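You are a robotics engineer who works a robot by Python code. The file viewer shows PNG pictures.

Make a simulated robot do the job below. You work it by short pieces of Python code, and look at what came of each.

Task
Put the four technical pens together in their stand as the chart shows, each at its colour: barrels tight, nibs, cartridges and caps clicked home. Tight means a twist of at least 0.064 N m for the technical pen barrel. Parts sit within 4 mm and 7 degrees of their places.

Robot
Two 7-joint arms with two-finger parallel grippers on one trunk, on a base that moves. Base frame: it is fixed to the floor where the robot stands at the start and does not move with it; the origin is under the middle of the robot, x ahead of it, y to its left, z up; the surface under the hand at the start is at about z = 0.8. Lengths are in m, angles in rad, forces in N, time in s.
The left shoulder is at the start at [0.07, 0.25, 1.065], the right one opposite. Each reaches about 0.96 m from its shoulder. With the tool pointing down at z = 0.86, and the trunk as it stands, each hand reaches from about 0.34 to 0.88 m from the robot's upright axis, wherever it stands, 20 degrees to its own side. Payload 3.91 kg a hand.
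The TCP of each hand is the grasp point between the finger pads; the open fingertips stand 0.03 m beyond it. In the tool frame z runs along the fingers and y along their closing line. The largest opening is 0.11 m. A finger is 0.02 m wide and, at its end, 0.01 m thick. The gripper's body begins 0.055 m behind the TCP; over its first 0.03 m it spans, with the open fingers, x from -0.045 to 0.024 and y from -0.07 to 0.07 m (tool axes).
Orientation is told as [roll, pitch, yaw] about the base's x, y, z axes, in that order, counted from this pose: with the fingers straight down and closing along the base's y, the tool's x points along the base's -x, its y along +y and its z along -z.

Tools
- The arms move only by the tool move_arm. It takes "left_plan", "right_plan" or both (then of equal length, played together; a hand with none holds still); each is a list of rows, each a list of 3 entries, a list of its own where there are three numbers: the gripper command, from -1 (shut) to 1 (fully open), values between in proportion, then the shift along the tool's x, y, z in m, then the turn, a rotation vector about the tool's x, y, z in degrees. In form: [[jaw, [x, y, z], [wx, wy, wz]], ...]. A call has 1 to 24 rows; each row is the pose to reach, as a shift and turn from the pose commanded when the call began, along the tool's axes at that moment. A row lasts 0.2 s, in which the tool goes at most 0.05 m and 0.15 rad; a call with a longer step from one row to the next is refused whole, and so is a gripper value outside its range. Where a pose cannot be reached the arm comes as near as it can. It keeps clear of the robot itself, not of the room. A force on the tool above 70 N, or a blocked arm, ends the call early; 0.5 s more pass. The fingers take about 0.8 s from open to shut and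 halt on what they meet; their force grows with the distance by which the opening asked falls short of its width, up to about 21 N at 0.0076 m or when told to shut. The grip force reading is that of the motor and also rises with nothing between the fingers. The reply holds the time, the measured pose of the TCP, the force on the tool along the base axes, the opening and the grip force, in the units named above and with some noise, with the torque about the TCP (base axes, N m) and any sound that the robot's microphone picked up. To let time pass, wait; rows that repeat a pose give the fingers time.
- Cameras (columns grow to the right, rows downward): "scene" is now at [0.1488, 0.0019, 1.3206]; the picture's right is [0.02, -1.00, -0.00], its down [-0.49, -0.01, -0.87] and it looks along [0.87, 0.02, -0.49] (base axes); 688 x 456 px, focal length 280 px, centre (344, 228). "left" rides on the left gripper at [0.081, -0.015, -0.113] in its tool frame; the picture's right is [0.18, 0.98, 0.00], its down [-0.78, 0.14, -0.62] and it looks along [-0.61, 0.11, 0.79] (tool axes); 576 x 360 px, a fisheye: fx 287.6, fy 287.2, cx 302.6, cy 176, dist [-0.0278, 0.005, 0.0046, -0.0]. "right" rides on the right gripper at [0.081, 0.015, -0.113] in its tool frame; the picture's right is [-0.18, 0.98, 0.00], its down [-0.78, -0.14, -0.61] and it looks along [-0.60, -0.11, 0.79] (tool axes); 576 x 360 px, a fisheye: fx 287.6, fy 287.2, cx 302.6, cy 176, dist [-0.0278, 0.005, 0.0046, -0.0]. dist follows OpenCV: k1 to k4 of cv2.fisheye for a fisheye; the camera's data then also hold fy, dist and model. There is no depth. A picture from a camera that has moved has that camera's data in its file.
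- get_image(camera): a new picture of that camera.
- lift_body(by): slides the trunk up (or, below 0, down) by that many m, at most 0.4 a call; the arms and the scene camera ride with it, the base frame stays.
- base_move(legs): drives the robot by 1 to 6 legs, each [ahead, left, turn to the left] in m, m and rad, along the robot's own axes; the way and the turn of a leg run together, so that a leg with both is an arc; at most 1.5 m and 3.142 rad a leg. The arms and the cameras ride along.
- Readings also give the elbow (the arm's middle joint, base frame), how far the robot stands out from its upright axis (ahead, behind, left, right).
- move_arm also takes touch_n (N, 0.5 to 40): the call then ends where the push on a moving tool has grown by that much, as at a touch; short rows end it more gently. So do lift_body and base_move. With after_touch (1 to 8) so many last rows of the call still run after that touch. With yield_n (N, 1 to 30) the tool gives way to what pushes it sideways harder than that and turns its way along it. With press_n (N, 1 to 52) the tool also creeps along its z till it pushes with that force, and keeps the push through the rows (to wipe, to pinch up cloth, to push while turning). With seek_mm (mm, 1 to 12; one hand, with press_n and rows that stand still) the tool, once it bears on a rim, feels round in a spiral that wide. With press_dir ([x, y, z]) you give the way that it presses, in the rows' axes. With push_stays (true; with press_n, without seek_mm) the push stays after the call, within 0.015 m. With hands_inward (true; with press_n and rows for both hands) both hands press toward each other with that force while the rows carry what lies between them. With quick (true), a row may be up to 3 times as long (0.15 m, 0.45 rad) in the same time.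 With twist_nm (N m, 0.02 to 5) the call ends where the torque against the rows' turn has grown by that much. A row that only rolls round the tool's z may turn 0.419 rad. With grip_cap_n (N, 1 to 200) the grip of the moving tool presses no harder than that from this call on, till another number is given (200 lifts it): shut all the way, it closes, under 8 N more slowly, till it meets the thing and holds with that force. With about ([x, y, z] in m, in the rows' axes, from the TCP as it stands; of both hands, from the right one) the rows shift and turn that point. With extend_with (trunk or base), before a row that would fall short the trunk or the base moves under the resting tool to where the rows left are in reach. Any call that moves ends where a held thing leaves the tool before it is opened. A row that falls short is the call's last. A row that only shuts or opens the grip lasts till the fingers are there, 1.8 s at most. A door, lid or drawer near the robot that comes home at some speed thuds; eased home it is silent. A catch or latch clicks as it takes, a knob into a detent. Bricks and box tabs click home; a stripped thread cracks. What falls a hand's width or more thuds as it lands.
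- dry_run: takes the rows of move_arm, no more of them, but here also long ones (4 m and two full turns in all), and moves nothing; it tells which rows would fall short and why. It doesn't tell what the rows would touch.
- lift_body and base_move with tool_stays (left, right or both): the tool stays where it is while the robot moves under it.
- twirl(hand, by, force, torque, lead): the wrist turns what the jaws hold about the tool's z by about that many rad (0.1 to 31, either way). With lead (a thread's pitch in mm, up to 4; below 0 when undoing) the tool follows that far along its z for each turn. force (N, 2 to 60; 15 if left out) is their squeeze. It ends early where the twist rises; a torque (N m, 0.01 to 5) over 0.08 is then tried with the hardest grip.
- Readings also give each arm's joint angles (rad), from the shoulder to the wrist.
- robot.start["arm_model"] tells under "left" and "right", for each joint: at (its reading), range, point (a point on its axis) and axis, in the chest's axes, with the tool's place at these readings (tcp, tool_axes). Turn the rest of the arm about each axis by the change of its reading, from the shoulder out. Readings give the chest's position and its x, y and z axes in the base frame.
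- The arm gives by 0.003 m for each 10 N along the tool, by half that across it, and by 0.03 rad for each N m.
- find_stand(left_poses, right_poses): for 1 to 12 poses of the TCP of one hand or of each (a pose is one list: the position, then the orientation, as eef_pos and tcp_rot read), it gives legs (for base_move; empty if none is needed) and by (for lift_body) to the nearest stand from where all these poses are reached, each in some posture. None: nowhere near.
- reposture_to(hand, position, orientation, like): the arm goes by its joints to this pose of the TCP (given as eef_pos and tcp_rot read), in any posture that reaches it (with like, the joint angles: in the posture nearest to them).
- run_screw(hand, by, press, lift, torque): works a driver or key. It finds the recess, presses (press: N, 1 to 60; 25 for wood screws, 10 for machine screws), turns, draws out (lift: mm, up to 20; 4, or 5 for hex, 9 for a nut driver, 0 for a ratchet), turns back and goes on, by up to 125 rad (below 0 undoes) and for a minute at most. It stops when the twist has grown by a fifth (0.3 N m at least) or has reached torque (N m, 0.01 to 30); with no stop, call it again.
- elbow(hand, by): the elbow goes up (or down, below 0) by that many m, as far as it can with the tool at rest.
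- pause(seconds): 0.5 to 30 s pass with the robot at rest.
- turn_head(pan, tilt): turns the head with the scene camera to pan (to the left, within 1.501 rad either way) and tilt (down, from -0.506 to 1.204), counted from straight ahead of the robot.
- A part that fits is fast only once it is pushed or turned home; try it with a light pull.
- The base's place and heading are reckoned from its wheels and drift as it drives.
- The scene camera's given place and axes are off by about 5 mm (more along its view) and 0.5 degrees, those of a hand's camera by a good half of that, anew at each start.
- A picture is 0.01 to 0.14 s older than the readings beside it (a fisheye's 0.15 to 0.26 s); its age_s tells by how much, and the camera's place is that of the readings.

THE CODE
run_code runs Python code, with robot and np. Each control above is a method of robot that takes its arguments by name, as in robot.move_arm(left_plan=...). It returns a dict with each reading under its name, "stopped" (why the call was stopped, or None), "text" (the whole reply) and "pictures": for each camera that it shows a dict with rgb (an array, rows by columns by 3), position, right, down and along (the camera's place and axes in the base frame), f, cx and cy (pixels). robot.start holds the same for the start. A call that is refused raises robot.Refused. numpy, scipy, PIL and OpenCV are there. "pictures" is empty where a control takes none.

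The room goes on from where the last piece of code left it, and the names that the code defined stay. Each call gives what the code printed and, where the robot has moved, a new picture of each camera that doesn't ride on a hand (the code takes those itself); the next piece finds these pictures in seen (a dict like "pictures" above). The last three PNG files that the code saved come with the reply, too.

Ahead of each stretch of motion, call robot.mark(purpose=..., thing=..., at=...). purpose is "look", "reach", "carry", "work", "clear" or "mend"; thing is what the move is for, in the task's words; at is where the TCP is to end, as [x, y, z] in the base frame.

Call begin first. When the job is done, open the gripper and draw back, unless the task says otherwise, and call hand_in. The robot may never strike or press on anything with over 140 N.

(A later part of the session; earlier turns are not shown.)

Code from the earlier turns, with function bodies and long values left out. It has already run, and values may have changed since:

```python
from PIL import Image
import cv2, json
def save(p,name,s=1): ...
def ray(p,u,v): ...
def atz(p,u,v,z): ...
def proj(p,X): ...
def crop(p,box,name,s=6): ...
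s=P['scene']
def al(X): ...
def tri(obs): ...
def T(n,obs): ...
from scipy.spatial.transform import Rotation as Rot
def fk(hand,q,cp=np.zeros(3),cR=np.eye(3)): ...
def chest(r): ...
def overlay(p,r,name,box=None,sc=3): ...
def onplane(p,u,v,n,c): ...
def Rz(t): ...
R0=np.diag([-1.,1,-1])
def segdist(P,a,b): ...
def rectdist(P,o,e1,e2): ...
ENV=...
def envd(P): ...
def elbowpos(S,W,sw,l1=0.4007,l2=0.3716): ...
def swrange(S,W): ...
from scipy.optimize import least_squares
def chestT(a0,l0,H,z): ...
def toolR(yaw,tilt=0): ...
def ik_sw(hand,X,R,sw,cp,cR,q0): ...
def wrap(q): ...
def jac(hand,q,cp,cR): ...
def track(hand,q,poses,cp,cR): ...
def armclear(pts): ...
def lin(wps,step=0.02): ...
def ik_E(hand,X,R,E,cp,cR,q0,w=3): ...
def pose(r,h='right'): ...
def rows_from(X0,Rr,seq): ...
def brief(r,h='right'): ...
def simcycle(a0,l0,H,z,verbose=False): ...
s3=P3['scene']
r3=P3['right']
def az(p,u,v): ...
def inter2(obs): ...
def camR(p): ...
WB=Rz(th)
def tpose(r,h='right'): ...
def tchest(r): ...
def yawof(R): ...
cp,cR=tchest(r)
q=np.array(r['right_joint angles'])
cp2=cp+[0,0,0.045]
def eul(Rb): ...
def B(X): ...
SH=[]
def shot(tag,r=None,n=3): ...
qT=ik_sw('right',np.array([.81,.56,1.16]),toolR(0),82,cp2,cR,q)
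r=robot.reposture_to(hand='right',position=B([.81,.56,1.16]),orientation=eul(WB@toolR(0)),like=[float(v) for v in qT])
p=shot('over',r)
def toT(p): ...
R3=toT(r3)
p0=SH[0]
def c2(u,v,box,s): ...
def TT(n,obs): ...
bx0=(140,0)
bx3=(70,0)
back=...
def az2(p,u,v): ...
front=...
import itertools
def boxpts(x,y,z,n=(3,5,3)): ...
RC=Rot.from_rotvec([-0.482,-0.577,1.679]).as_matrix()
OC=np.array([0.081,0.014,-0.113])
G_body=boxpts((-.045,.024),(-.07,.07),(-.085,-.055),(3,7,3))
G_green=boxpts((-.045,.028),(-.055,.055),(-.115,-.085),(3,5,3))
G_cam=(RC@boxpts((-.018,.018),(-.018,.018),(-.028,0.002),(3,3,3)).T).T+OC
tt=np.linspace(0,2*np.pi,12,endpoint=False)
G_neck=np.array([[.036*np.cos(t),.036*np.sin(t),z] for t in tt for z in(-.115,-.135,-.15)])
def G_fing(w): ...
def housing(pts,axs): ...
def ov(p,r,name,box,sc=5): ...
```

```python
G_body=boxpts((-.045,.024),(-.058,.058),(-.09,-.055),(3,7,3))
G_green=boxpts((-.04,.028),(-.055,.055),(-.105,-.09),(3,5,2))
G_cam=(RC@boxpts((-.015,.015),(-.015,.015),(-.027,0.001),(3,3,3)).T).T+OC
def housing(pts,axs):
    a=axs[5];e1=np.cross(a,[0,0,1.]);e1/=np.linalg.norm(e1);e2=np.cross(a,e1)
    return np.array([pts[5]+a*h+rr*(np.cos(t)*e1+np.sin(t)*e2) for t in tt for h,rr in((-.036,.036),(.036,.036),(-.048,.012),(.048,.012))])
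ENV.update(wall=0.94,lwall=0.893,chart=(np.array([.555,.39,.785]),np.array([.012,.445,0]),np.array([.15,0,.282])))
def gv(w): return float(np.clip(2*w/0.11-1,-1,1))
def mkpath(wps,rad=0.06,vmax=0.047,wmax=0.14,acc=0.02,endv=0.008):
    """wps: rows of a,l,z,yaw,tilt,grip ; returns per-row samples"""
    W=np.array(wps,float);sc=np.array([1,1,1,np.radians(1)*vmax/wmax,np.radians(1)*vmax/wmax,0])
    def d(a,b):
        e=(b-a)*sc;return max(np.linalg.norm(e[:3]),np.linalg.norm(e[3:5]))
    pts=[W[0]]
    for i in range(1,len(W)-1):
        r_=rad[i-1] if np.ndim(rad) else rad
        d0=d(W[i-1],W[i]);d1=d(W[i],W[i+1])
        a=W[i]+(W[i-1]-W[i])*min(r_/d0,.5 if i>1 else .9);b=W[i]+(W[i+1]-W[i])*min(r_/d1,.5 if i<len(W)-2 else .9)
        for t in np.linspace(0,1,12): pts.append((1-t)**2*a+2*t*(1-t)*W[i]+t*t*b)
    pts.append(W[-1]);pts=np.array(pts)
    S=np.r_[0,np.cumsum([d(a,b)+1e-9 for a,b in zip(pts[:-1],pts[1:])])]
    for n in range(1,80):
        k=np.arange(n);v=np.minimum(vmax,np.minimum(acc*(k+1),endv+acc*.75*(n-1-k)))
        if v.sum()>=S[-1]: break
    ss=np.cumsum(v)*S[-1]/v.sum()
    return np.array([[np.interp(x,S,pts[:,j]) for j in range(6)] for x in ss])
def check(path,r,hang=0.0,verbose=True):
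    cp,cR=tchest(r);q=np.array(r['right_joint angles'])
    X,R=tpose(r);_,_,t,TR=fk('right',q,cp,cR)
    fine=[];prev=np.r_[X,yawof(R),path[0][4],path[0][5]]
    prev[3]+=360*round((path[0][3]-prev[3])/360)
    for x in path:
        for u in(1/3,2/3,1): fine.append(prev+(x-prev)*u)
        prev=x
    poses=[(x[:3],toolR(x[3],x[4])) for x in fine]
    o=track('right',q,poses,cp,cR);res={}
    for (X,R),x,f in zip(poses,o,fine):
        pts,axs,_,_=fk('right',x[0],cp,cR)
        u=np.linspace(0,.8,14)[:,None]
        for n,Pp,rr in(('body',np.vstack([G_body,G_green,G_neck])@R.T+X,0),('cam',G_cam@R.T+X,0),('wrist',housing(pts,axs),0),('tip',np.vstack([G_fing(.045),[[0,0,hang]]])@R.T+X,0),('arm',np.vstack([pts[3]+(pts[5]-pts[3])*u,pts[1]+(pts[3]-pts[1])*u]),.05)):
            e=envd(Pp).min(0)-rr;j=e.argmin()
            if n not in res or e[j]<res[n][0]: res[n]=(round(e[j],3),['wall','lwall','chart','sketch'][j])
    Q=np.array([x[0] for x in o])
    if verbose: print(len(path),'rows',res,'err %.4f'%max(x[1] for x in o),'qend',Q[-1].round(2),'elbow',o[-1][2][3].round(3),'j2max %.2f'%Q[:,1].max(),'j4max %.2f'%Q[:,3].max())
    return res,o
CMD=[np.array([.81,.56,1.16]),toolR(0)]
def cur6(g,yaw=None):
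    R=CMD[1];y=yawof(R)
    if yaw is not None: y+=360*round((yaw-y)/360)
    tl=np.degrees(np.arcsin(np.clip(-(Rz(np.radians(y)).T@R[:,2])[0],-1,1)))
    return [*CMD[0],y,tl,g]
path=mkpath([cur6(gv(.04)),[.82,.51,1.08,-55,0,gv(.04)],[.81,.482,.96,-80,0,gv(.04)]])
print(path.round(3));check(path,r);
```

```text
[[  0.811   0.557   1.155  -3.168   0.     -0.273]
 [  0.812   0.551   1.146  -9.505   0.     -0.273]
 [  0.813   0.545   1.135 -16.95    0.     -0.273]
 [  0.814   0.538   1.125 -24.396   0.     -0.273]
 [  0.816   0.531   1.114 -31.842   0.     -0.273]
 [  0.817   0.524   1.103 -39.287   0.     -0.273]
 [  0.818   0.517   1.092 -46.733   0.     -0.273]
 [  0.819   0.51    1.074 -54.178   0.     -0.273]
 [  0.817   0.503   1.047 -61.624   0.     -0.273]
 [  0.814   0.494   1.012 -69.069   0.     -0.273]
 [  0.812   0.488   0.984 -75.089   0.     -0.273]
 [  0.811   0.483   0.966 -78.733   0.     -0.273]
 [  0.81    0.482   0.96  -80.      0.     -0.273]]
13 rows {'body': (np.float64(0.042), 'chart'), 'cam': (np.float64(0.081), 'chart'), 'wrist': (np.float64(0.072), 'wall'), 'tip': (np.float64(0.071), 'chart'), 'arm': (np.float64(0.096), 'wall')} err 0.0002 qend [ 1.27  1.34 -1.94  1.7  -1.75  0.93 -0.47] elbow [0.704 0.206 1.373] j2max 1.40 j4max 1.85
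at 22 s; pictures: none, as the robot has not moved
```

```python
LOG=[]
def go(path,**kw):
    global r
    seq=[(x[5],x[:3],toolR(x[3],x[4])) for x in path]
    rows=rows_from(CMD[0],CMD[1],seq)
    q_before=r['right_joint angles']
    r=robot.move_arm(right_plan=rows,**kw)
    CMD[0]=np.array(seq[-1][1]);CMD[1]=seq[-1][2]
    LOG.append((q_before,path,r,kw))
    tb(r);return r
def tb(r):
    X,R=tpose(r)
    print('t',r['clock'],'stop',r['stopped'],'pos',X.round(4),'yaw %.1f'%yawof(R),'z-ax',R[:2,2].round(3),'F',(WB.T@r['right_wrist_force']).round(1),'T',(WB.T@r['right_torque']).round(2),'w',r['right_gripper_width'],'gf',r['right_grip_force'],'q',r['right_joint angles'],'el',al(r['right_elbow']),'cz',r['chest position'][2])
    known=('clock','left_','right_','trunk travel','robot x','stands out','chest ','head pan','left joints','right joints')
    for ln in r['text'].split('\n'):
        if not ln.startswith(known): print('   >>',ln)
def hand(p):
    R=camR(p)@RC.T;return p['position']-R@OC,R
robot.mark(purpose="reach",thing="black grip in the rack",at=B([.81,.482,.86]))
go(path)
p=shot('pre_gripK',r);save(p,'right.png',2)
for p in SH:
    X,R=hand(p);print(X.round(4),yawof(R).round(2),R[:2,2].round(4),tpose(p['r'])[0].round(4))
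```

```text
t 24.7 stop None pos [0.8088 0.4813 0.961 ] yaw -80.0 z-ax [-0.004 -0.001] F [ 0.9  0.5 -0.7] T [ 0.    0.   -0.02] w 0.0404 gf 0.1 q [1.314, 1.349, -1.974, 1.717, -1.747, 0.939, -0.473] el [0.703 0.205 1.373] cz 1.4081
[0.8121 0.5592 1.1594] -0.06 [ 0.0002 -0.004 ] [0.8097 0.5603 1.1607]
[0.8105 0.4803 0.9595] -80.04 [-0.0054 -0.0013] [0.8088 0.4813 0.961 ]
at 25 s; pictures: scene, right.png
```

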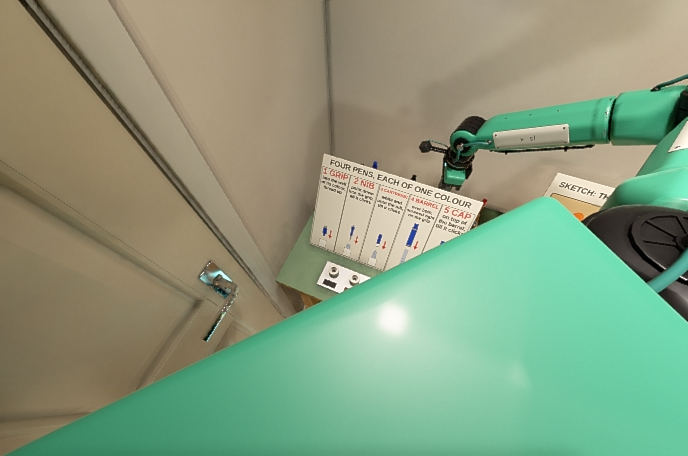

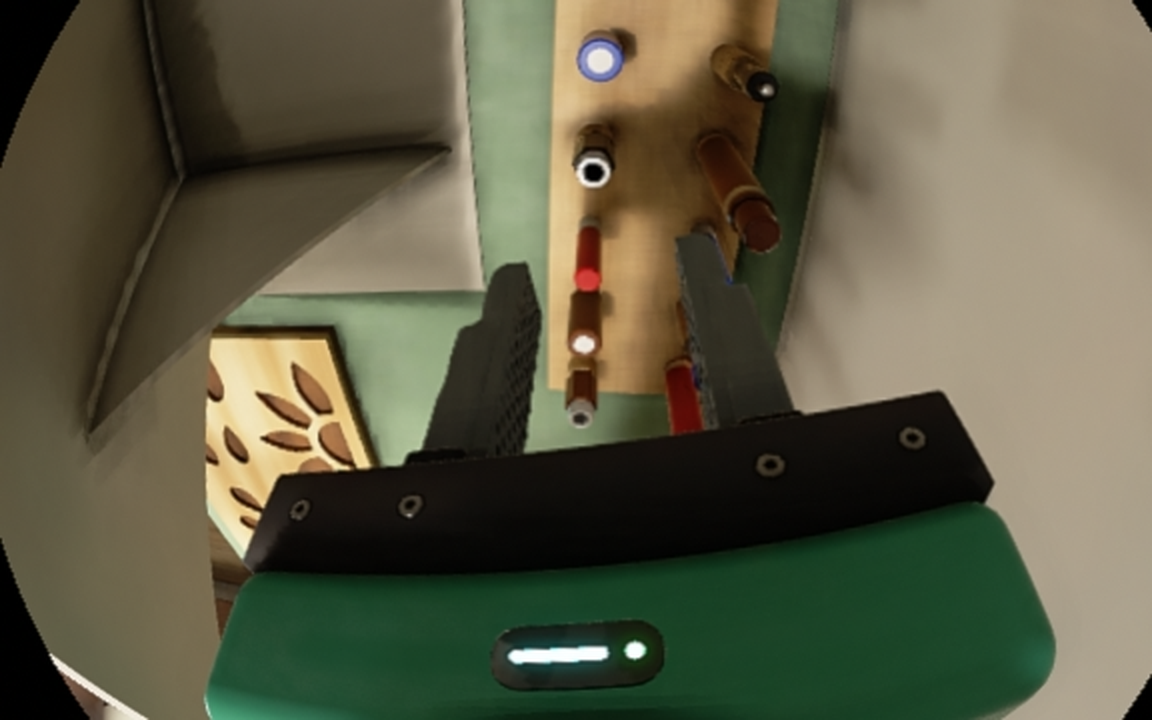

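```python
p1=SH[1]
crop(p1,(260,0,410,225),'a.png',6)
def rect(p,C,half=0.014,res=0.0002):
    g=np.arange(-half,half+1e-9,res);aa,ll=np.meshgrid(g,g,indexing='ij')
    Pw=np.stack([C[0]+aa,C[1]+ll,np.full_like(aa,C[2])],-1).reshape(-1,3)
    uv=proj(p,Pw).astype(np.float32).reshape(len(g),len(g),2)
    return cv2.remap(p['rgb'],uv[...,0],uv[...,1],cv2.INTER_CUBIC),g
def samp(p,Pw):
    from scipy.ndimage import map_coordinates
    uv=proj(p,Pw.reshape(-1,3))
    if 'spl' not in p:
        from scipy.ndimage import spline_filter
        p['spl']=[spline_filter(p['rgb'][...,c].astype(float)) for c in range(3)]
    return np.stack([map_coordinates(p['spl'][c],[uv[:,1],uv[:,0]],prefilter=False,mode='nearest') for c in range(3)],-1).reshape(*Pw.shape[:-1],3)
from scipy.optimize import minimize
def ringfit(p,C,rmax,rmin=0.0005,search=0.0):
    """centre of a round pattern on the level plane through C; gives the pixel and the point"""
    rr=np.linspace(rmin,rmax,12);an=np.linspace(0,2*np.pi,32,endpoint=False)
    off=np.stack([np.outer(rr,np.cos(an)),np.outer(rr,np.sin(an)),np.zeros((12,32))],-1)
    def f(d):
        v=samp(p,np.array([C[0]+d[0]*1e-3,C[1]+d[1]*1e-3,C[2]])+off)
        w=rr[:,None,None]/rr.sum()
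        m=v.mean(1,keepdims=True);mm=(m*w).sum(0,keepdims=True)
        return (((v-m)**2)*w).sum()/((((v-mm)**2)*w).sum()+1e-6)
    d0=(0,0)
    if search:
        gs=np.arange(-search,search+1e-9,0.0007)*1e3
        d0=min(itertools.product(gs,gs),key=f)
    o=minimize(f,d0,method='Nelder-Mead',options=dict(xatol=.005,fatol=1e-6,initial_simplex=np.array(d0)+np.array([[0,0],[.4,0],[0,.4]])))
    X=np.array([C[0]+o.x[0]*1e-3,C[1]+o.x[1]*1e-3,C[2]]);return proj(p,X)[0],X,o.fun
u1={'blue cap':(300,30),'black grip':(296.5,86),'brown cap':(292,172),'brown grip':(290,208.5)}
for k,uv in u1.items():
    X,e=tri([(p0,*c2(*front[k],bx0,5)),(p1,*uv)])
    a=ringfit(p0,X,0.006,search=.002);b=ringfit(p1,X,0.006,search=.002)
    print(k,a[2].round(2),b[2].round(2));TT(k,[(p0,*a[0]),(p1,*b[0])])
TT('red cart',[(p0,*c2(*front['red cart'],bx0,5)),(p1,293.7,139.5)])
TT('black nib',[(p0,*c2(*back['black nib'][0],bx0,5)),(p1,382.7,44.7),(R3,*c2(*back['black nib'][1],bx3,5))])
TT('brown barrel',[(p0,*c2(*back['brown barrel'][0],bx0,5)),(p1,380.5,115.5),(R3,*c2(*back['brown barrel'][1],bx3,5))])
TT('rackFR',[(p0,*c2(135,266,bx0,5)),(p1,274,194)])
TT('chartfoot',[(p0,*c2(286,114,bx0,5)),(p1,242,145)])
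```

```text
blue cap 0.03 0.02
blue cap [0.8076 0.5299 0.8643] [array([ 0.7, -0.3]), array([0.3, 1.4])]
black grip 0.02 0.02
black grip [0.8056 0.4846 0.863 ] [array([ 1., -1.]), array([1.4, 2.2])]
brown cap 0.02 0.04
brown cap [0.8002 0.3915 0.8501] [array([ 0.7, -1.8]), array([2.4, 2. ])]
brown grip 0.11 0.05
brown grip [0.7975 0.3444 0.854 ] [array([ 0.6, -2.1]), array([2.7, 1.9])]
red cart [0.8032 0.4367 0.8638] [array([ 0.8, -1.4]), array([2. , 1.9])]
black nib [0.8605 0.5274 0.898 ] [array([ 0.5, -1.3]), array([2.2, 2. ]), array([0. , 0.1])]
brown barrel [0.8622 0.4807 0.911 ] [array([ 1.2, -1.2]), array([3.9, 6.2]), array([ 1.1, -0.5])]
rackFR [0.7757 0.328  0.8116] [array([ 0.7, -1.8]), array([2.1, 1.7])]
chartfoot [0.7432 0.3967 0.8076] [array([ 1. , -1.2]), array([1.4, 1.8])]
at 25 s; pictures: a.png
```

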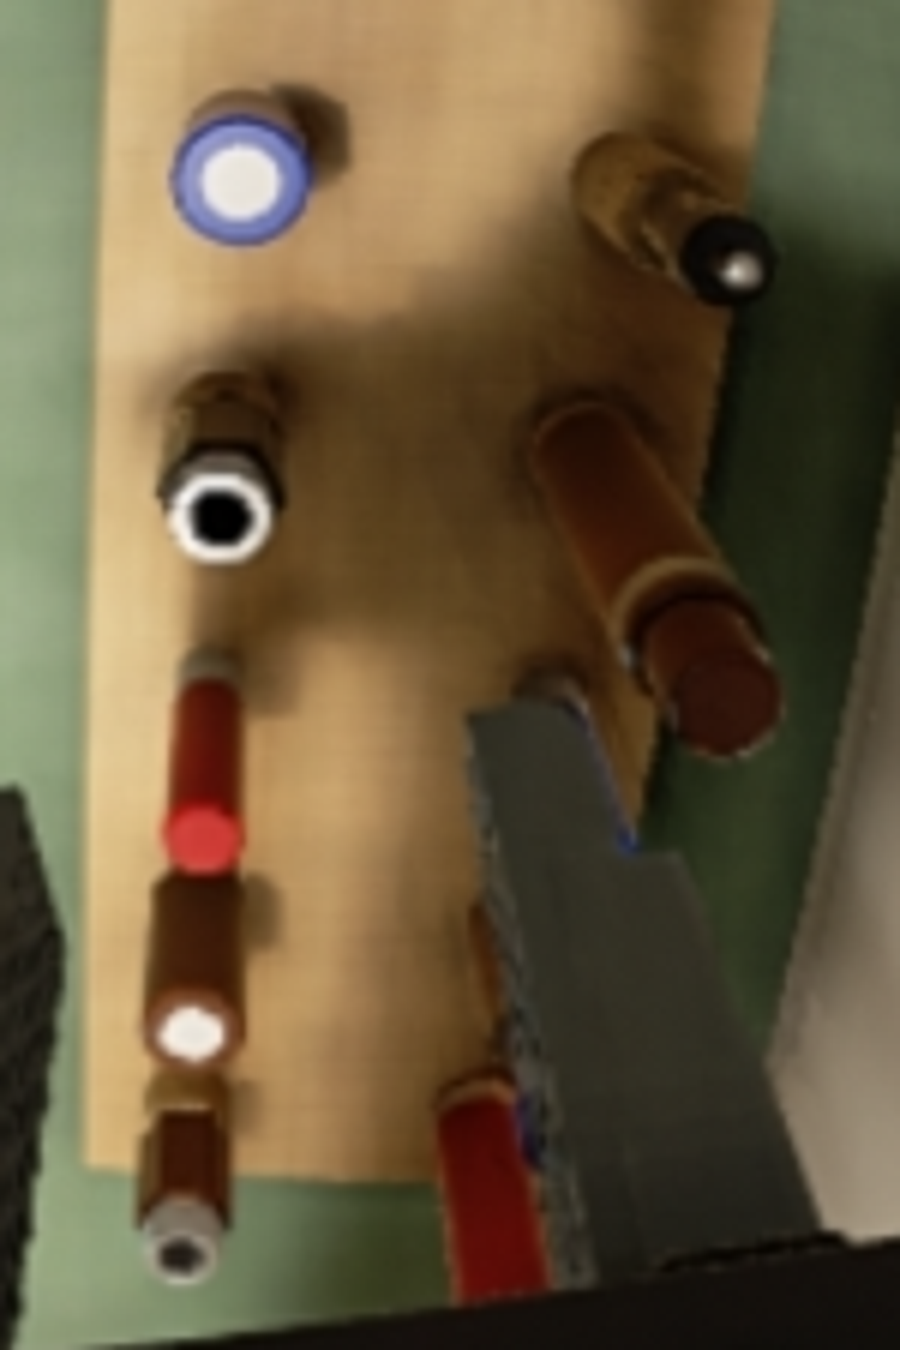

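```python
def panel(items,name,s=10):
    ims=[]
    for p,box in items:
        im=cv2.resize(p['rgb'][box[1]:box[3],box[0]:box[2]],None,fx=s,fy=s,interpolation=cv2.INTER_CUBIC)
        im=(255*(im/255.)**0.7).astype(np.uint8)
        ims.append(im)
    h=max(i.shape[0] for i in ims)
    Image.fromarray(np.hstack([np.pad(i,((0,h-i.shape[0]),(0,0),(0,0))) for i in ims])).save(name)
panel([(p0,(180,130,230,190)),(p0,(385,100,435,160)),(p1,(230,120,280,180))],'a.png')
panel([(p1,(325,105,385,165)),(p1,(275,50,320,110)),(p1,(270,170,310,225))],'b.png')
```

```text
at 25 s; pictures: a.png, b.png
```

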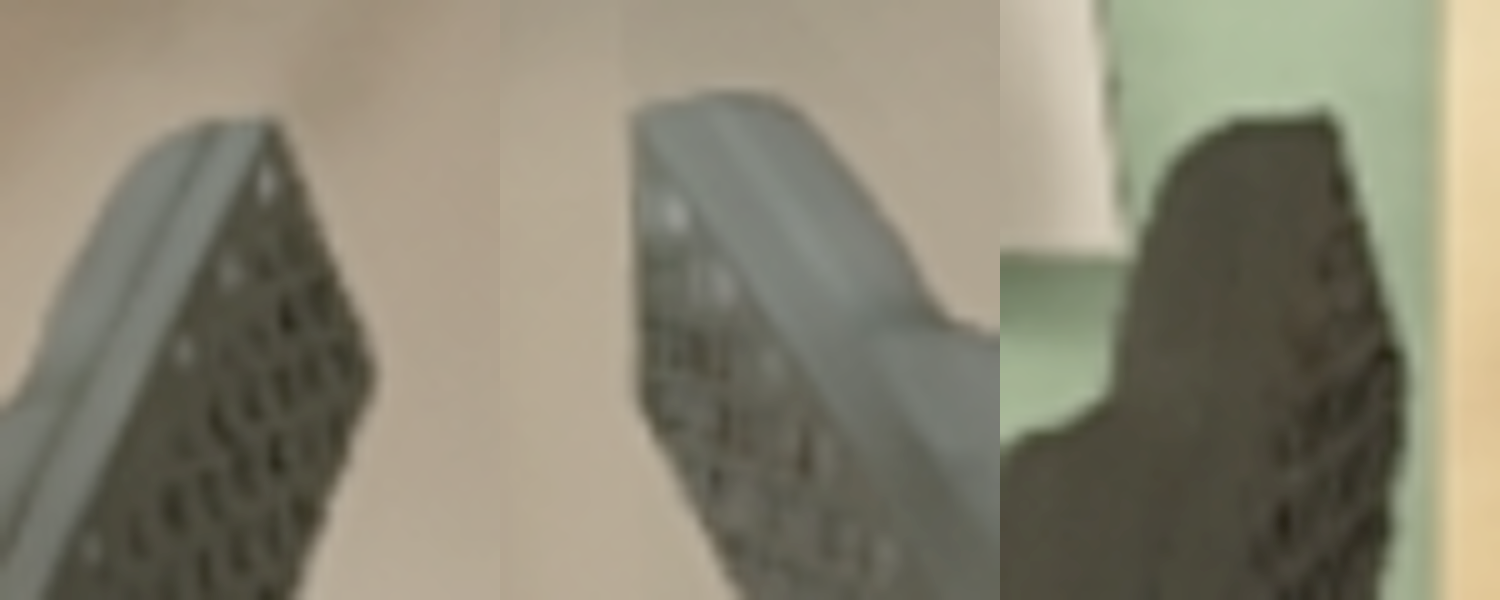

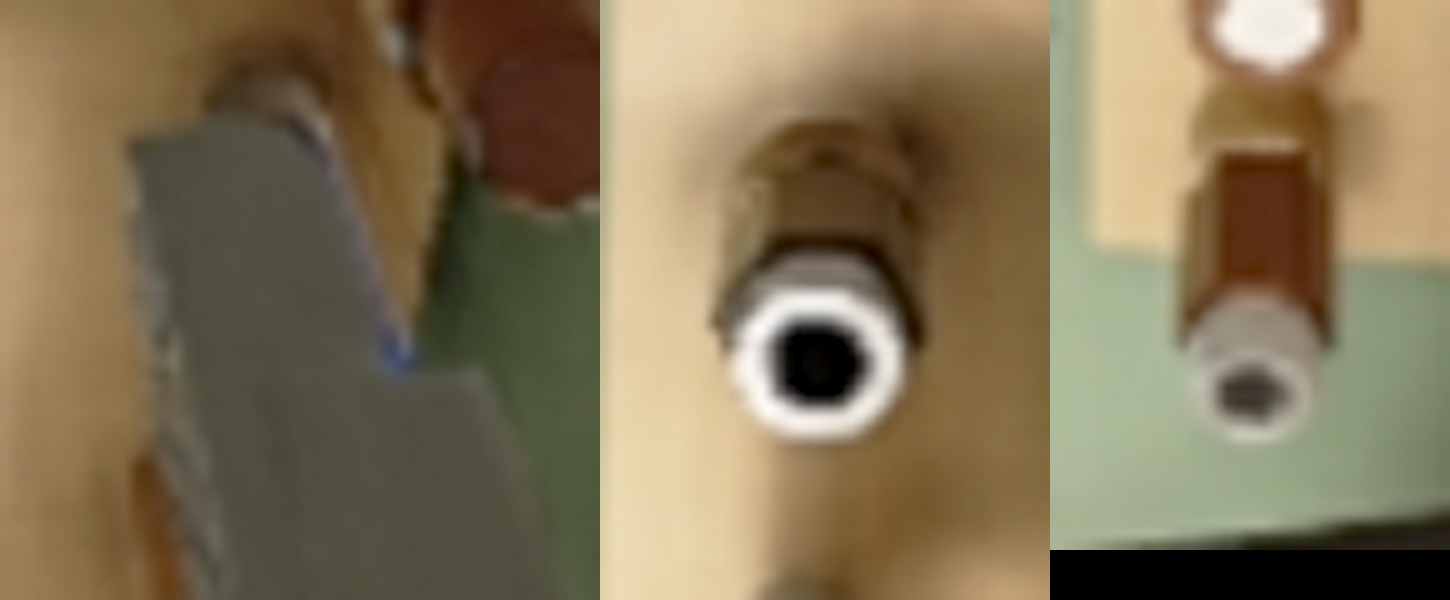

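```python
CAMK=dict(f=287.6,fy=287.2,cx=302.6,cy=176,dist=np.array(p0['dist']),model='fisheye')
def mkcam(pos,R,base=None):
    c=dict(CAMK) if base is None else dict(base)
    c.update(position=pos,right=R[:,0],down=R[:,1],along=R[:,2]);return c
R3['tag']='R3';R3['r']=None
OBS=[]  # (shot, name, uv, sigma)
for k,(a,b) in back.items():
    OBS+=[(p0,k,c2(*a,bx0,5),.5),(R3,k,c2(*b,bx3,5),.5)]
for k,uv in u1.items():
    X,e=tri([(p0,*c2(*front[k],bx0,5)),(p1,*uv)])
    OBS+=[(p0,k,ringfit(p0,X,0.006,search=.002)[0],.2),(p1,k,ringfit(p1,X,0.006,search=.002)[0],.2)]
b1=(260,0)
OBS+=[(p0,'red cart',c2(*front['red cart'],bx0,5),.4),(p1,'red cart',c2(203,836,b1,6),.4),(p1,'black nib',c2(741,270,b1,6),.4),(p1,'brown barrel',c2(727,705,b1,6),.5),
      (p0,'rackFR',c2(135,266,bx0,5),.5),(p1,'rackFR',c2(85,1164,b1,6),.5),(p0,'chartfoot',c2(286,114,bx0,5),.5),(p1,'chartfoot',(242,145),.7),
      (p0,'rackBL',c2(1463,372,bx0,5),.5),(R3,'rackBL',c2(915,765,bx3,5),.5),(p0,'tableBL',(467.5,84),.8),(R3,'tableBL',c2(1015,865,bx3,5),.6),(p0,'chartTR',(88.5,29.5),.6),(R3,'chartTR',c2(70,130,bx3,5),.6)]
FOBS=[(.1099,1,-1,(206.55,141.35)),(.1099,-1,-1,(217.35,166.75)),(.1099,1,1,(398.05,110.35)),(.1099,-1,1,(398.35,139.75)),(.0402,1,-1,(262.85,130.15)),(.0402,-1,-1,(270.25,156.05)),(.0402,1,1,(337.35,119.15))]
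def kind(n): return n.split()[1] if ' ' in n else ('rack' if n.startswith('rack') else None)
def BA(verbose=True,sp=0.0002,sr=0.0007,usef=True):
    names=sorted({o[1] for o in OBS});shots=[]
    for o in OBS:
        if not any(o[0] is s_ for s_ in shots): shots.append(o[0])
    si={id(s_):i for i,s_ in enumerate(shots)};ni={n:i for i,n in enumerate(names)}
    X0=[]
    for n in names:
        ob=[(o[0],*o[2]) for o in OBS if o[1]==n]
        X0.append(tri(ob)[0] if len(ob)>1 else atz(*ob[0],0.86))
    kinds=sorted({kind(n) for n in names if kind(n)})
    k0=[np.median([X0[ni[n]][2] for n in names if kind(n)==k]) for k in kinds]
    HS=[hand(s_) for s_ in shots];ns=len(shots);nn=len(names)
    grp=[[o for o in OBS if o[0] is s_] for s_ in shots]
    def unpack(x): return x[:3],x[3:6],x[6:9],x[9:9+3*nn].reshape(-1,3),x[9+3*nn:9+3*nn+6*ns].reshape(-1,6),x[9+3*nn+6*ns:]
    def f(x,parts=False):
        dt,dr,fg,Xs,ds,kz=unpack(x);oc=OC+dt;rc=Rot.from_rotvec(dr).as_matrix()@RC;res=[];info=[]
        for (Xh,Rh),d,g in zip(HS,ds,grp):
            Rh2=Rot.from_rotvec(d[3:]).as_matrix()@Rh;c=mkcam(Xh+d[:3]+Rh2@oc,Rh2@rc)
            e=proj(c,Xs[[ni[o[1]] for o in g]])-np.array([o[2] for o in g])
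            res.append((e/np.array([o[3] for o in g])[:,None]).ravel());info.append(e)
        c=mkcam(oc,rc)
        ef=proj(c,[[sx*(0.01+fg[0]),sy*(w/2+fg[1]),0.03+fg[2]] for w,sx,sy,uv in FOBS])-np.array([o[3] for o in FOBS])
        if usef: res.append(ef.ravel()/.5)
        res+=[dt/.003,dr/.005,fg/[.001,.0005,.001],(ds/([sp]*3+[sr]*3)).ravel(),np.array([(Xs[ni[n]][2]-kz[kinds.index(kind(n))])/.0003 for n in names if kind(n)])]
        if parts: return info,ef
        return np.concatenate(res)
    x0=np.r_[np.zeros(9),np.ravel(X0),np.zeros(6*ns),k0]
    o=least_squares(f,x0,x_scale=1e-3,loss='soft_l1',f_scale=2)
    dt,dr,fg,Xs,ds,kz=unpack(o.x);info,ef=f(o.x,True);sd=np.sqrt(np.diag(np.linalg.pinv(o.jac.T@o.jac)))
    if verbose:
        print('cost',round(o.cost,1),'dt mm',(dt*1e3).round(2),'+-',(sd[:3]*1e3).round(2),'dr deg',np.degrees(dr).round(2),'+-',np.degrees(sd[3:6]).round(2),'fing',(fg*1e3).round(2))
        print('finger res',np.abs(ef).max().round(2),dict(zip(kinds,kz.round(4))))
        for s_,e,d in zip(shots,info,ds): print(' ',s_['tag'],len(e),'rms %.2f max %.2f'%(np.sqrt((e**2).mean()),np.abs(e).max()),(d[:3]*1e3).round(2),(d[3:]*1e3).round(1))
    return dt,dr,dict(zip(names,Xs)),dict(zip(kinds,kz))
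dt,dr,PT,KZ=BA(usef=False)
dt,dr,PT,KZ=BA()
for k,v in PT.items(): print(k,v.round(4))
```

```text
cost 23.2 dt mm [4.76 2.51 0.01] +- [1.06 1.07 3.  ] dr deg [-0.37 -0.44 -0.37] +- [0.13 0.19 0.22] fing [ 0. -0.  0.]
finger res 7.65 {'barrel': np.float64(0.8996), 'cap': np.float64(0.8458), 'cart': np.float64(0.8592), 'grip': np.float64(0.8517), 'nib': np.float64(0.8797), 'rack': np.float64(0.8082)}
  over 20 rms 0.26 max 0.61 [-0.02 -0.1  -0.12] [-0.2  0.1 -0.7]
  R3 13 rms 0.33 max 1.04 [-0.03  0.07  0.03] [0.3 0.  0.2]
  pre_gripK 9 rms 0.15 max 0.38 [0.04 0.04 0.08] [-0.  -0.1  0.6]
cost 45.6 dt mm [ 1.52 -0.97  0.05] +- [0.68 0.36 1.15] dr deg [-0.61  0.11 -0.33] +- [0.08 0.13 0.14] fing [-0.44  1.28 -0.02]
finger res 1.86 {'barrel': np.float64(0.9004), 'cap': np.float64(0.8444), 'cart': np.float64(0.8591), 'grip': np.float64(0.8501), 'nib': np.float64(0.8799), 'rack': np.float64(0.8055)}
  over 20 rms 0.32 max 0.81 [-0.38 -0.09 -0.32] [-0.1  1.7 -1. ]
  R3 13 rms 0.41 max 1.06 [0.01 0.1  0.08] [ 0.6 -0.3  0.2]
  pre_gripK 9 rms 0.16 max 0.31 [ 0.35 -0.01  0.19] [-0.3 -0.4  0.6]
black barrel [0.8702 0.5729 0.9004]
black cart [0.8737 0.6657 0.8592]
black grip [0.8061 0.484  0.8501]
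black nib [0.8656 0.5276 0.8799]
blue barrel [0.8766 0.7122 0.9004]
blue cap [0.8087 0.5302 0.8444]
blue cart [0.862  0.4352 0.8592]
blue nib [0.8566 0.393  0.8799]
brown barrel [0.8641 0.4806 0.9004]
brown cap [0.8003 0.3921 0.8444]
brown grip [0.7975 0.346  0.8501]
brown nib [0.8764 0.7567 0.8799]
chartTR [0.7024 0.3962 1.0634]
chartfoot [0.7425 0.3954 0.7974]
rackBL [0.8994 0.7796 0.8055]
rackFR [0.7759 0.3287 0.8055]
red barrel [0.8571 0.3428 0.9004]
red cart [0.8032 0.4384 0.8591]
red nib [0.8692 0.6197 0.8799]
tableBL [0.922  0.8559 0.8063]
at 25 s; pictures: none, as the robot has not moved
```

```python
def corr(p):
    Xh,Rh=hand(p);c=mkcam(Xh+Rh@(OC+dt),Rh@Rot.from_rotvec(dr).as_matrix()@RC,p);return c
def planeview(p,o,e1,e2,w,h,res):
    uu,vv=np.meshgrid(np.arange(0,w,res),np.arange(0,h,res))
    Pw=o+uu[...,None]*e1+vv[...,None]*e2
    uv=proj(p,Pw.reshape(-1,3)).astype(np.float32).reshape(*uu.shape,2)
    return cv2.remap(p['rgb'],uv[...,0],uv[...,1],cv2.INTER_CUBIC)
c3=corr(R3)
TLc=np.array([.725,.835,1.0634]);TRc=PT['chartTR'];BLc=atz(c3,358,53,0.802);TLc=atz(c3,320,174,1.0634);print(TLc,BLc)
e1=(TRc-TLc)/np.linalg.norm(TRc-TLc);e2=(BLc-TLc);e2-=e1*(e2@e1);hh=np.linalg.norm(e2);e2/=hh;print(e1,e2,hh,np.linalg.norm(TRc-TLc))
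Image.fromarray(planeview(c3,TLc,e1,e2,.44,hh+.01,.0003)).save('a.png')
S3=toT(seen['scene'])
Image.fromarray(planeview(toT(s3),TLc,e1,e2,.46,hh+.02,.0004)).save('b.png')
```

```text
[0.7064181  0.81729863 1.0634    ] [0.55039476 0.81511342 0.802     ]
[-0.00958616 -0.99995405 -0.00008479] [-0.51242996  0.00498528 -0.85871455] 0.3044081238168491 0.4210699292549178
at 25 s; pictures: a.png, b.png
```

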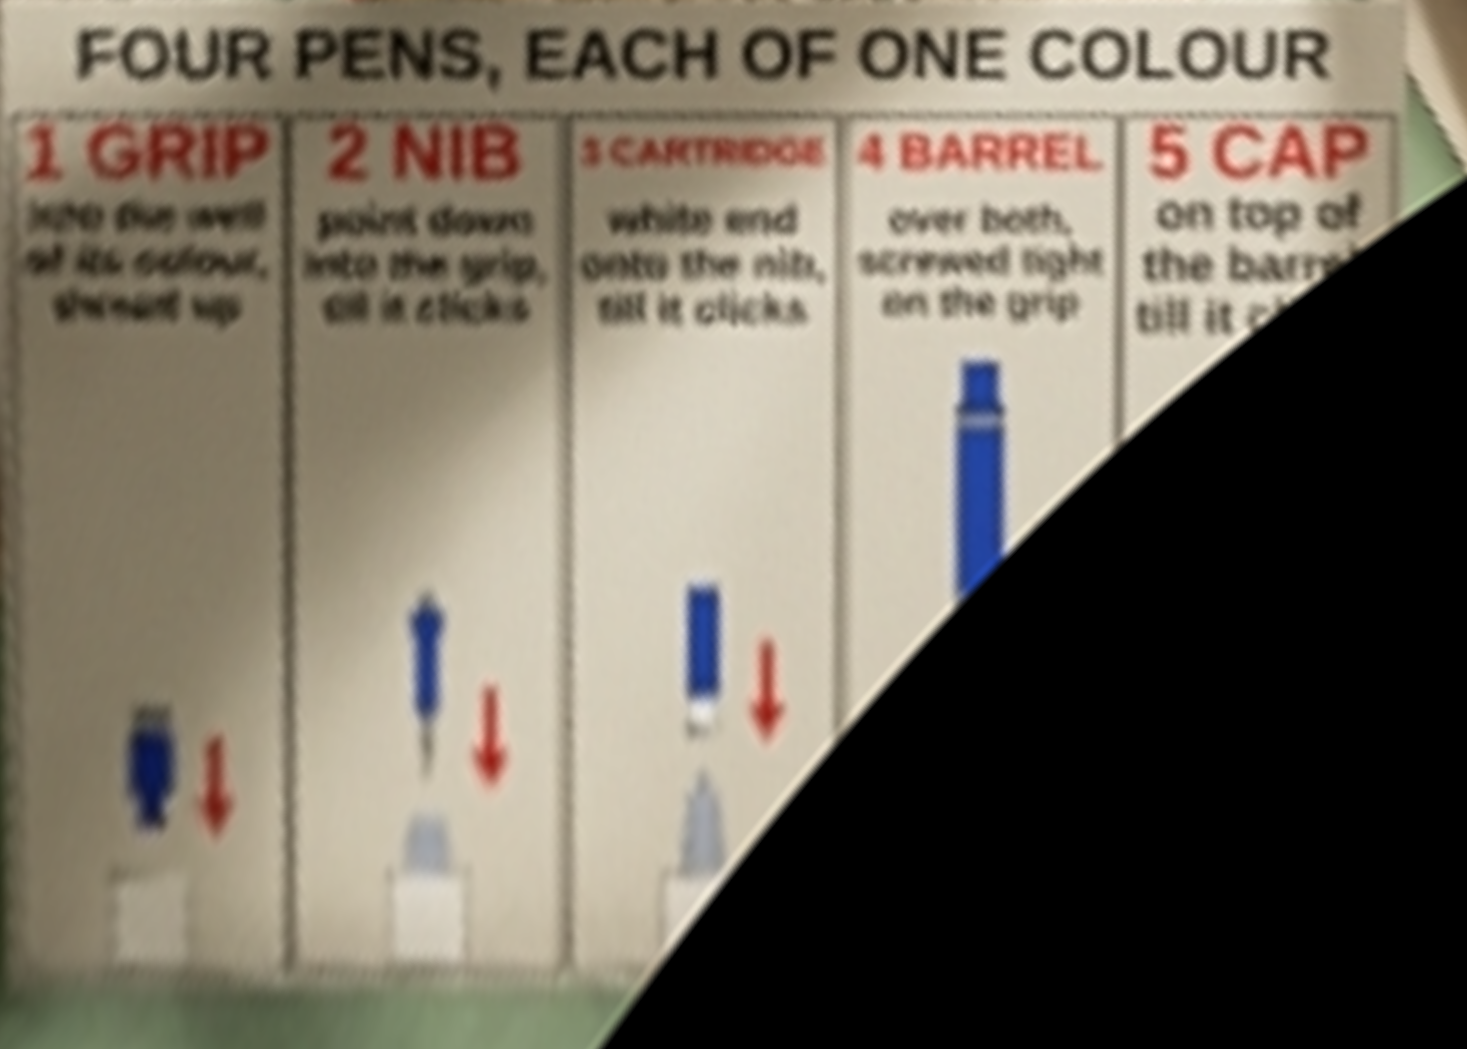

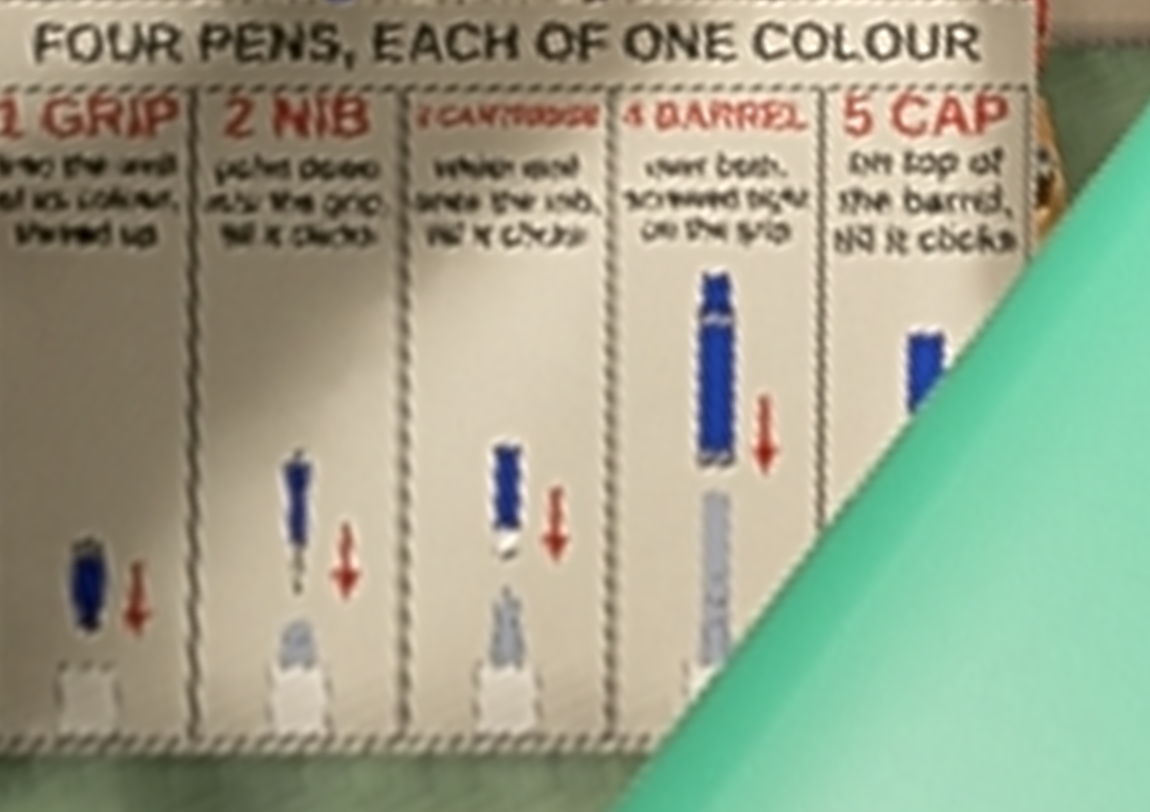

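```python
def topview(p,C,half=0.015,res=0.0001,gam=.7,circ=(),hexa=None):
    # picture: up = +a, left = +l
    im=planeview(corr(p),np.array([C[0]+half,C[1]+half,C[2]]),np.array([0,-1.,0]),np.array([-1.,0,0]),2*half-1e-9,2*half-1e-9,res)
    im=(255*(im/255.)**gam).astype(np.uint8).copy();c=half/res
    for rr in circ: cv2.circle(im,(int(c*16),int(c*16)),int(rr/res*16),(255,0,0),1,cv2.LINE_AA,4)
    if hexa:
        rr,an=hexa;v=[(c-rr/res*np.sin(np.radians(an+60*k)),c-rr/res*np.cos(np.radians(an+60*k))) for k in range(6)]
        for x in v: cv2.circle(im,(int(x[0]),int(x[1])),2,(0,255,255),-1)
    return im
def row(ims,name): Image.fromarray(np.hstack(ims)).save(name)
G=PT['black grip']
row([topview(p1,[*G[:2],z],res=.00006,hexa=(.008,-3)) for z in(.842,.82)]+[topview(p1,[*PT['brown grip'][:2],.842],res=.00006,hexa=(.008,-3))],'a.png')
F=np.array([PT[k] for k in['brown grip','brown cap','red cart','black grip','blue cap']]);print(np.degrees(np.arctan(np.polyfit(F[:,1],F[:,0],1)[0])))
```

```text
3.4965723642142237
at 25 s; pictures: a.png
```

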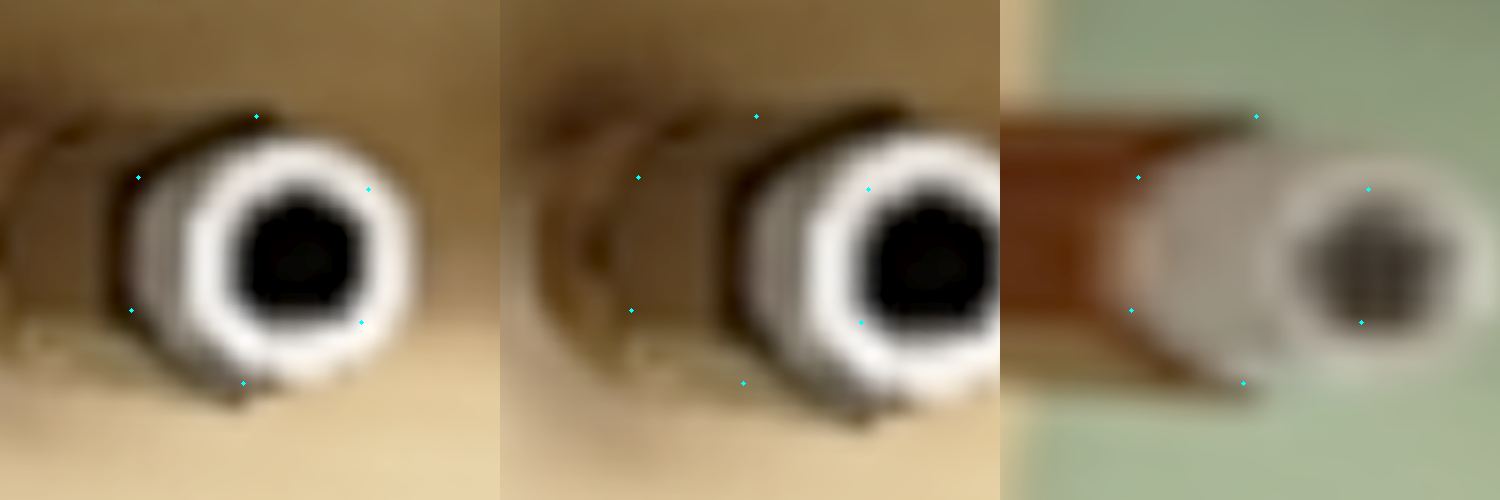

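```python
ph,ta=np.radians(10.27),np.radians(37.9)
rt=np.array([-np.sin(ph),np.cos(ph),0]);alg=np.array([-np.sin(ta)*np.cos(ph),-np.sin(ta)*np.sin(ph),np.cos(ta)])
RC=np.array([rt,np.cross(alg,rt),alg]).T;OC=np.array([.081,.0147,-.113])
G=PT['black grip']
path=mkpath([cur6(gv(.032)),[G[0],G[1],.92,-63.5,0,gv(.032)],[G[0],G[1],.888,-63.5,0,gv(.032)]],rad=.03);check(path,r)
go(path)
p2=shot('pre2_gripK',r);save(p2,'right.png',2)
for p in SH:
    X,R=hand(p);Xr,Rr=tpose(p['r']);print(X.round(4),yawof(R).round(2),R[:2,2].round(4),'reading-hand (tool)',(R.T@(Xr-X)*1e3).round(1),(Rot.from_matrix(R.T@Rr).as_rotvec()*1e3).round(1))
```

```text
5 rows {'body': (np.float64(0.042), 'chart'), 'cam': (np.float64(0.058), 'chart'), 'wrist': (np.float64(0.05), 'chart'), 'tip': (np.float64(0.083), 'chart'), 'arm': (np.float64(0.054), 'chart')} err 0.0001 qend [ 1.2   1.22 -2.03  1.57 -1.75  0.78 -0.74] elbow [0.716 0.243 1.345] j2max 1.34 j4max 1.70
t 26.2 stop None pos [0.8051 0.4836 0.8894] yaw -63.6 z-ax [-0.003 -0.001] F [ 0.3 -0.4  0. ] T [ 0.01 -0.01  0.01] w 0.0323 gf 0.1 q [1.203, 1.225, -2.032, 1.581, -1.754, 0.773, -0.731] el [0.719 0.242 1.346] cz 1.4107
[0.8122 0.5585 1.1594] -0.08 [ 0.001  -0.0039] reading-hand (tool) [ 2.5  1.7 -1.3] [ 2.1  1.  -0.7]
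[0.8098 0.48   0.9596] -80.06 [-0.0051 -0.0021] reading-hand (tool) [ 1.4 -0.7 -1.4] [-1.4  1.2 -0.7]
[0.8061 0.4831 0.8876] -63.64 [-0.0041 -0.0031] reading-hand (tool) [ 0.9 -0.6 -1.8] [-2.1  1.   0. ]
at 26 s; pictures: scene, right.png
```

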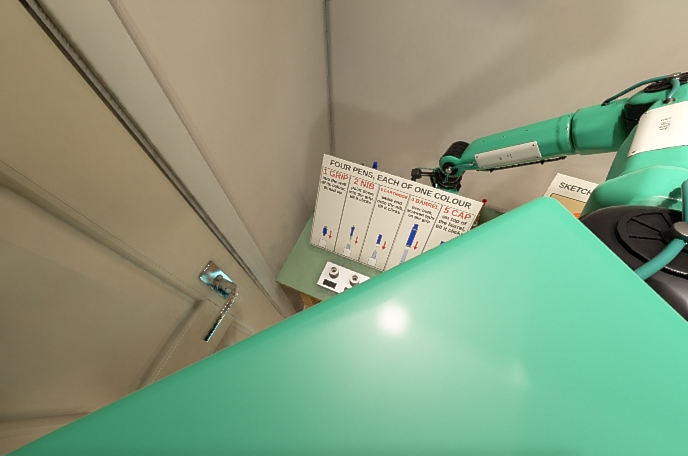

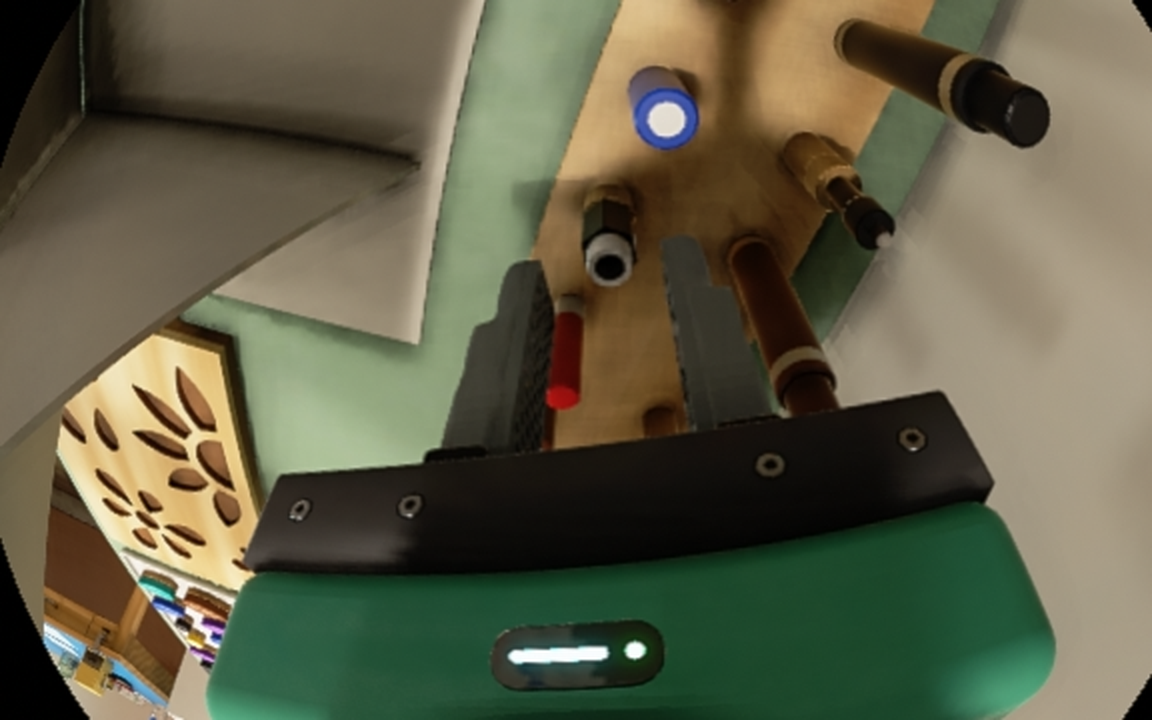

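```python
def addring(p,name,rmax,sig=.2,search=.002,X=None):
    X=PT[name] if X is None else X
    uv,Xf,c=ringfit(corr(p),X,rmax,search=search);OBS.append((p,name,uv,sig));print(name,uv.round(2),((Xf-X)*1e3).round(2),'fit',round(c,3));return Xf
addring(p2,'black grip',.0062);addring(p2,'blue cap',.0065)
panel([(p2,(420,100,460,140)),(p2,(490,35,535,80)),(p2,(262,175,302,215)),(p2,(195,155,225,195))],'a.png',9)
panel([(p2,(245,120,290,170)),(p2,(320,105,365,165)),(p2,(280,85,330,150))],'b.png',10)
```

```text
black grip [304.39 133.18] [ 1.7  -0.66  0.  ] fit 0.024
blue cap [332.91  59.35] [1.52 0.06 0.  ] fit 0.009
at 26 s; pictures: a.png, b.png
```

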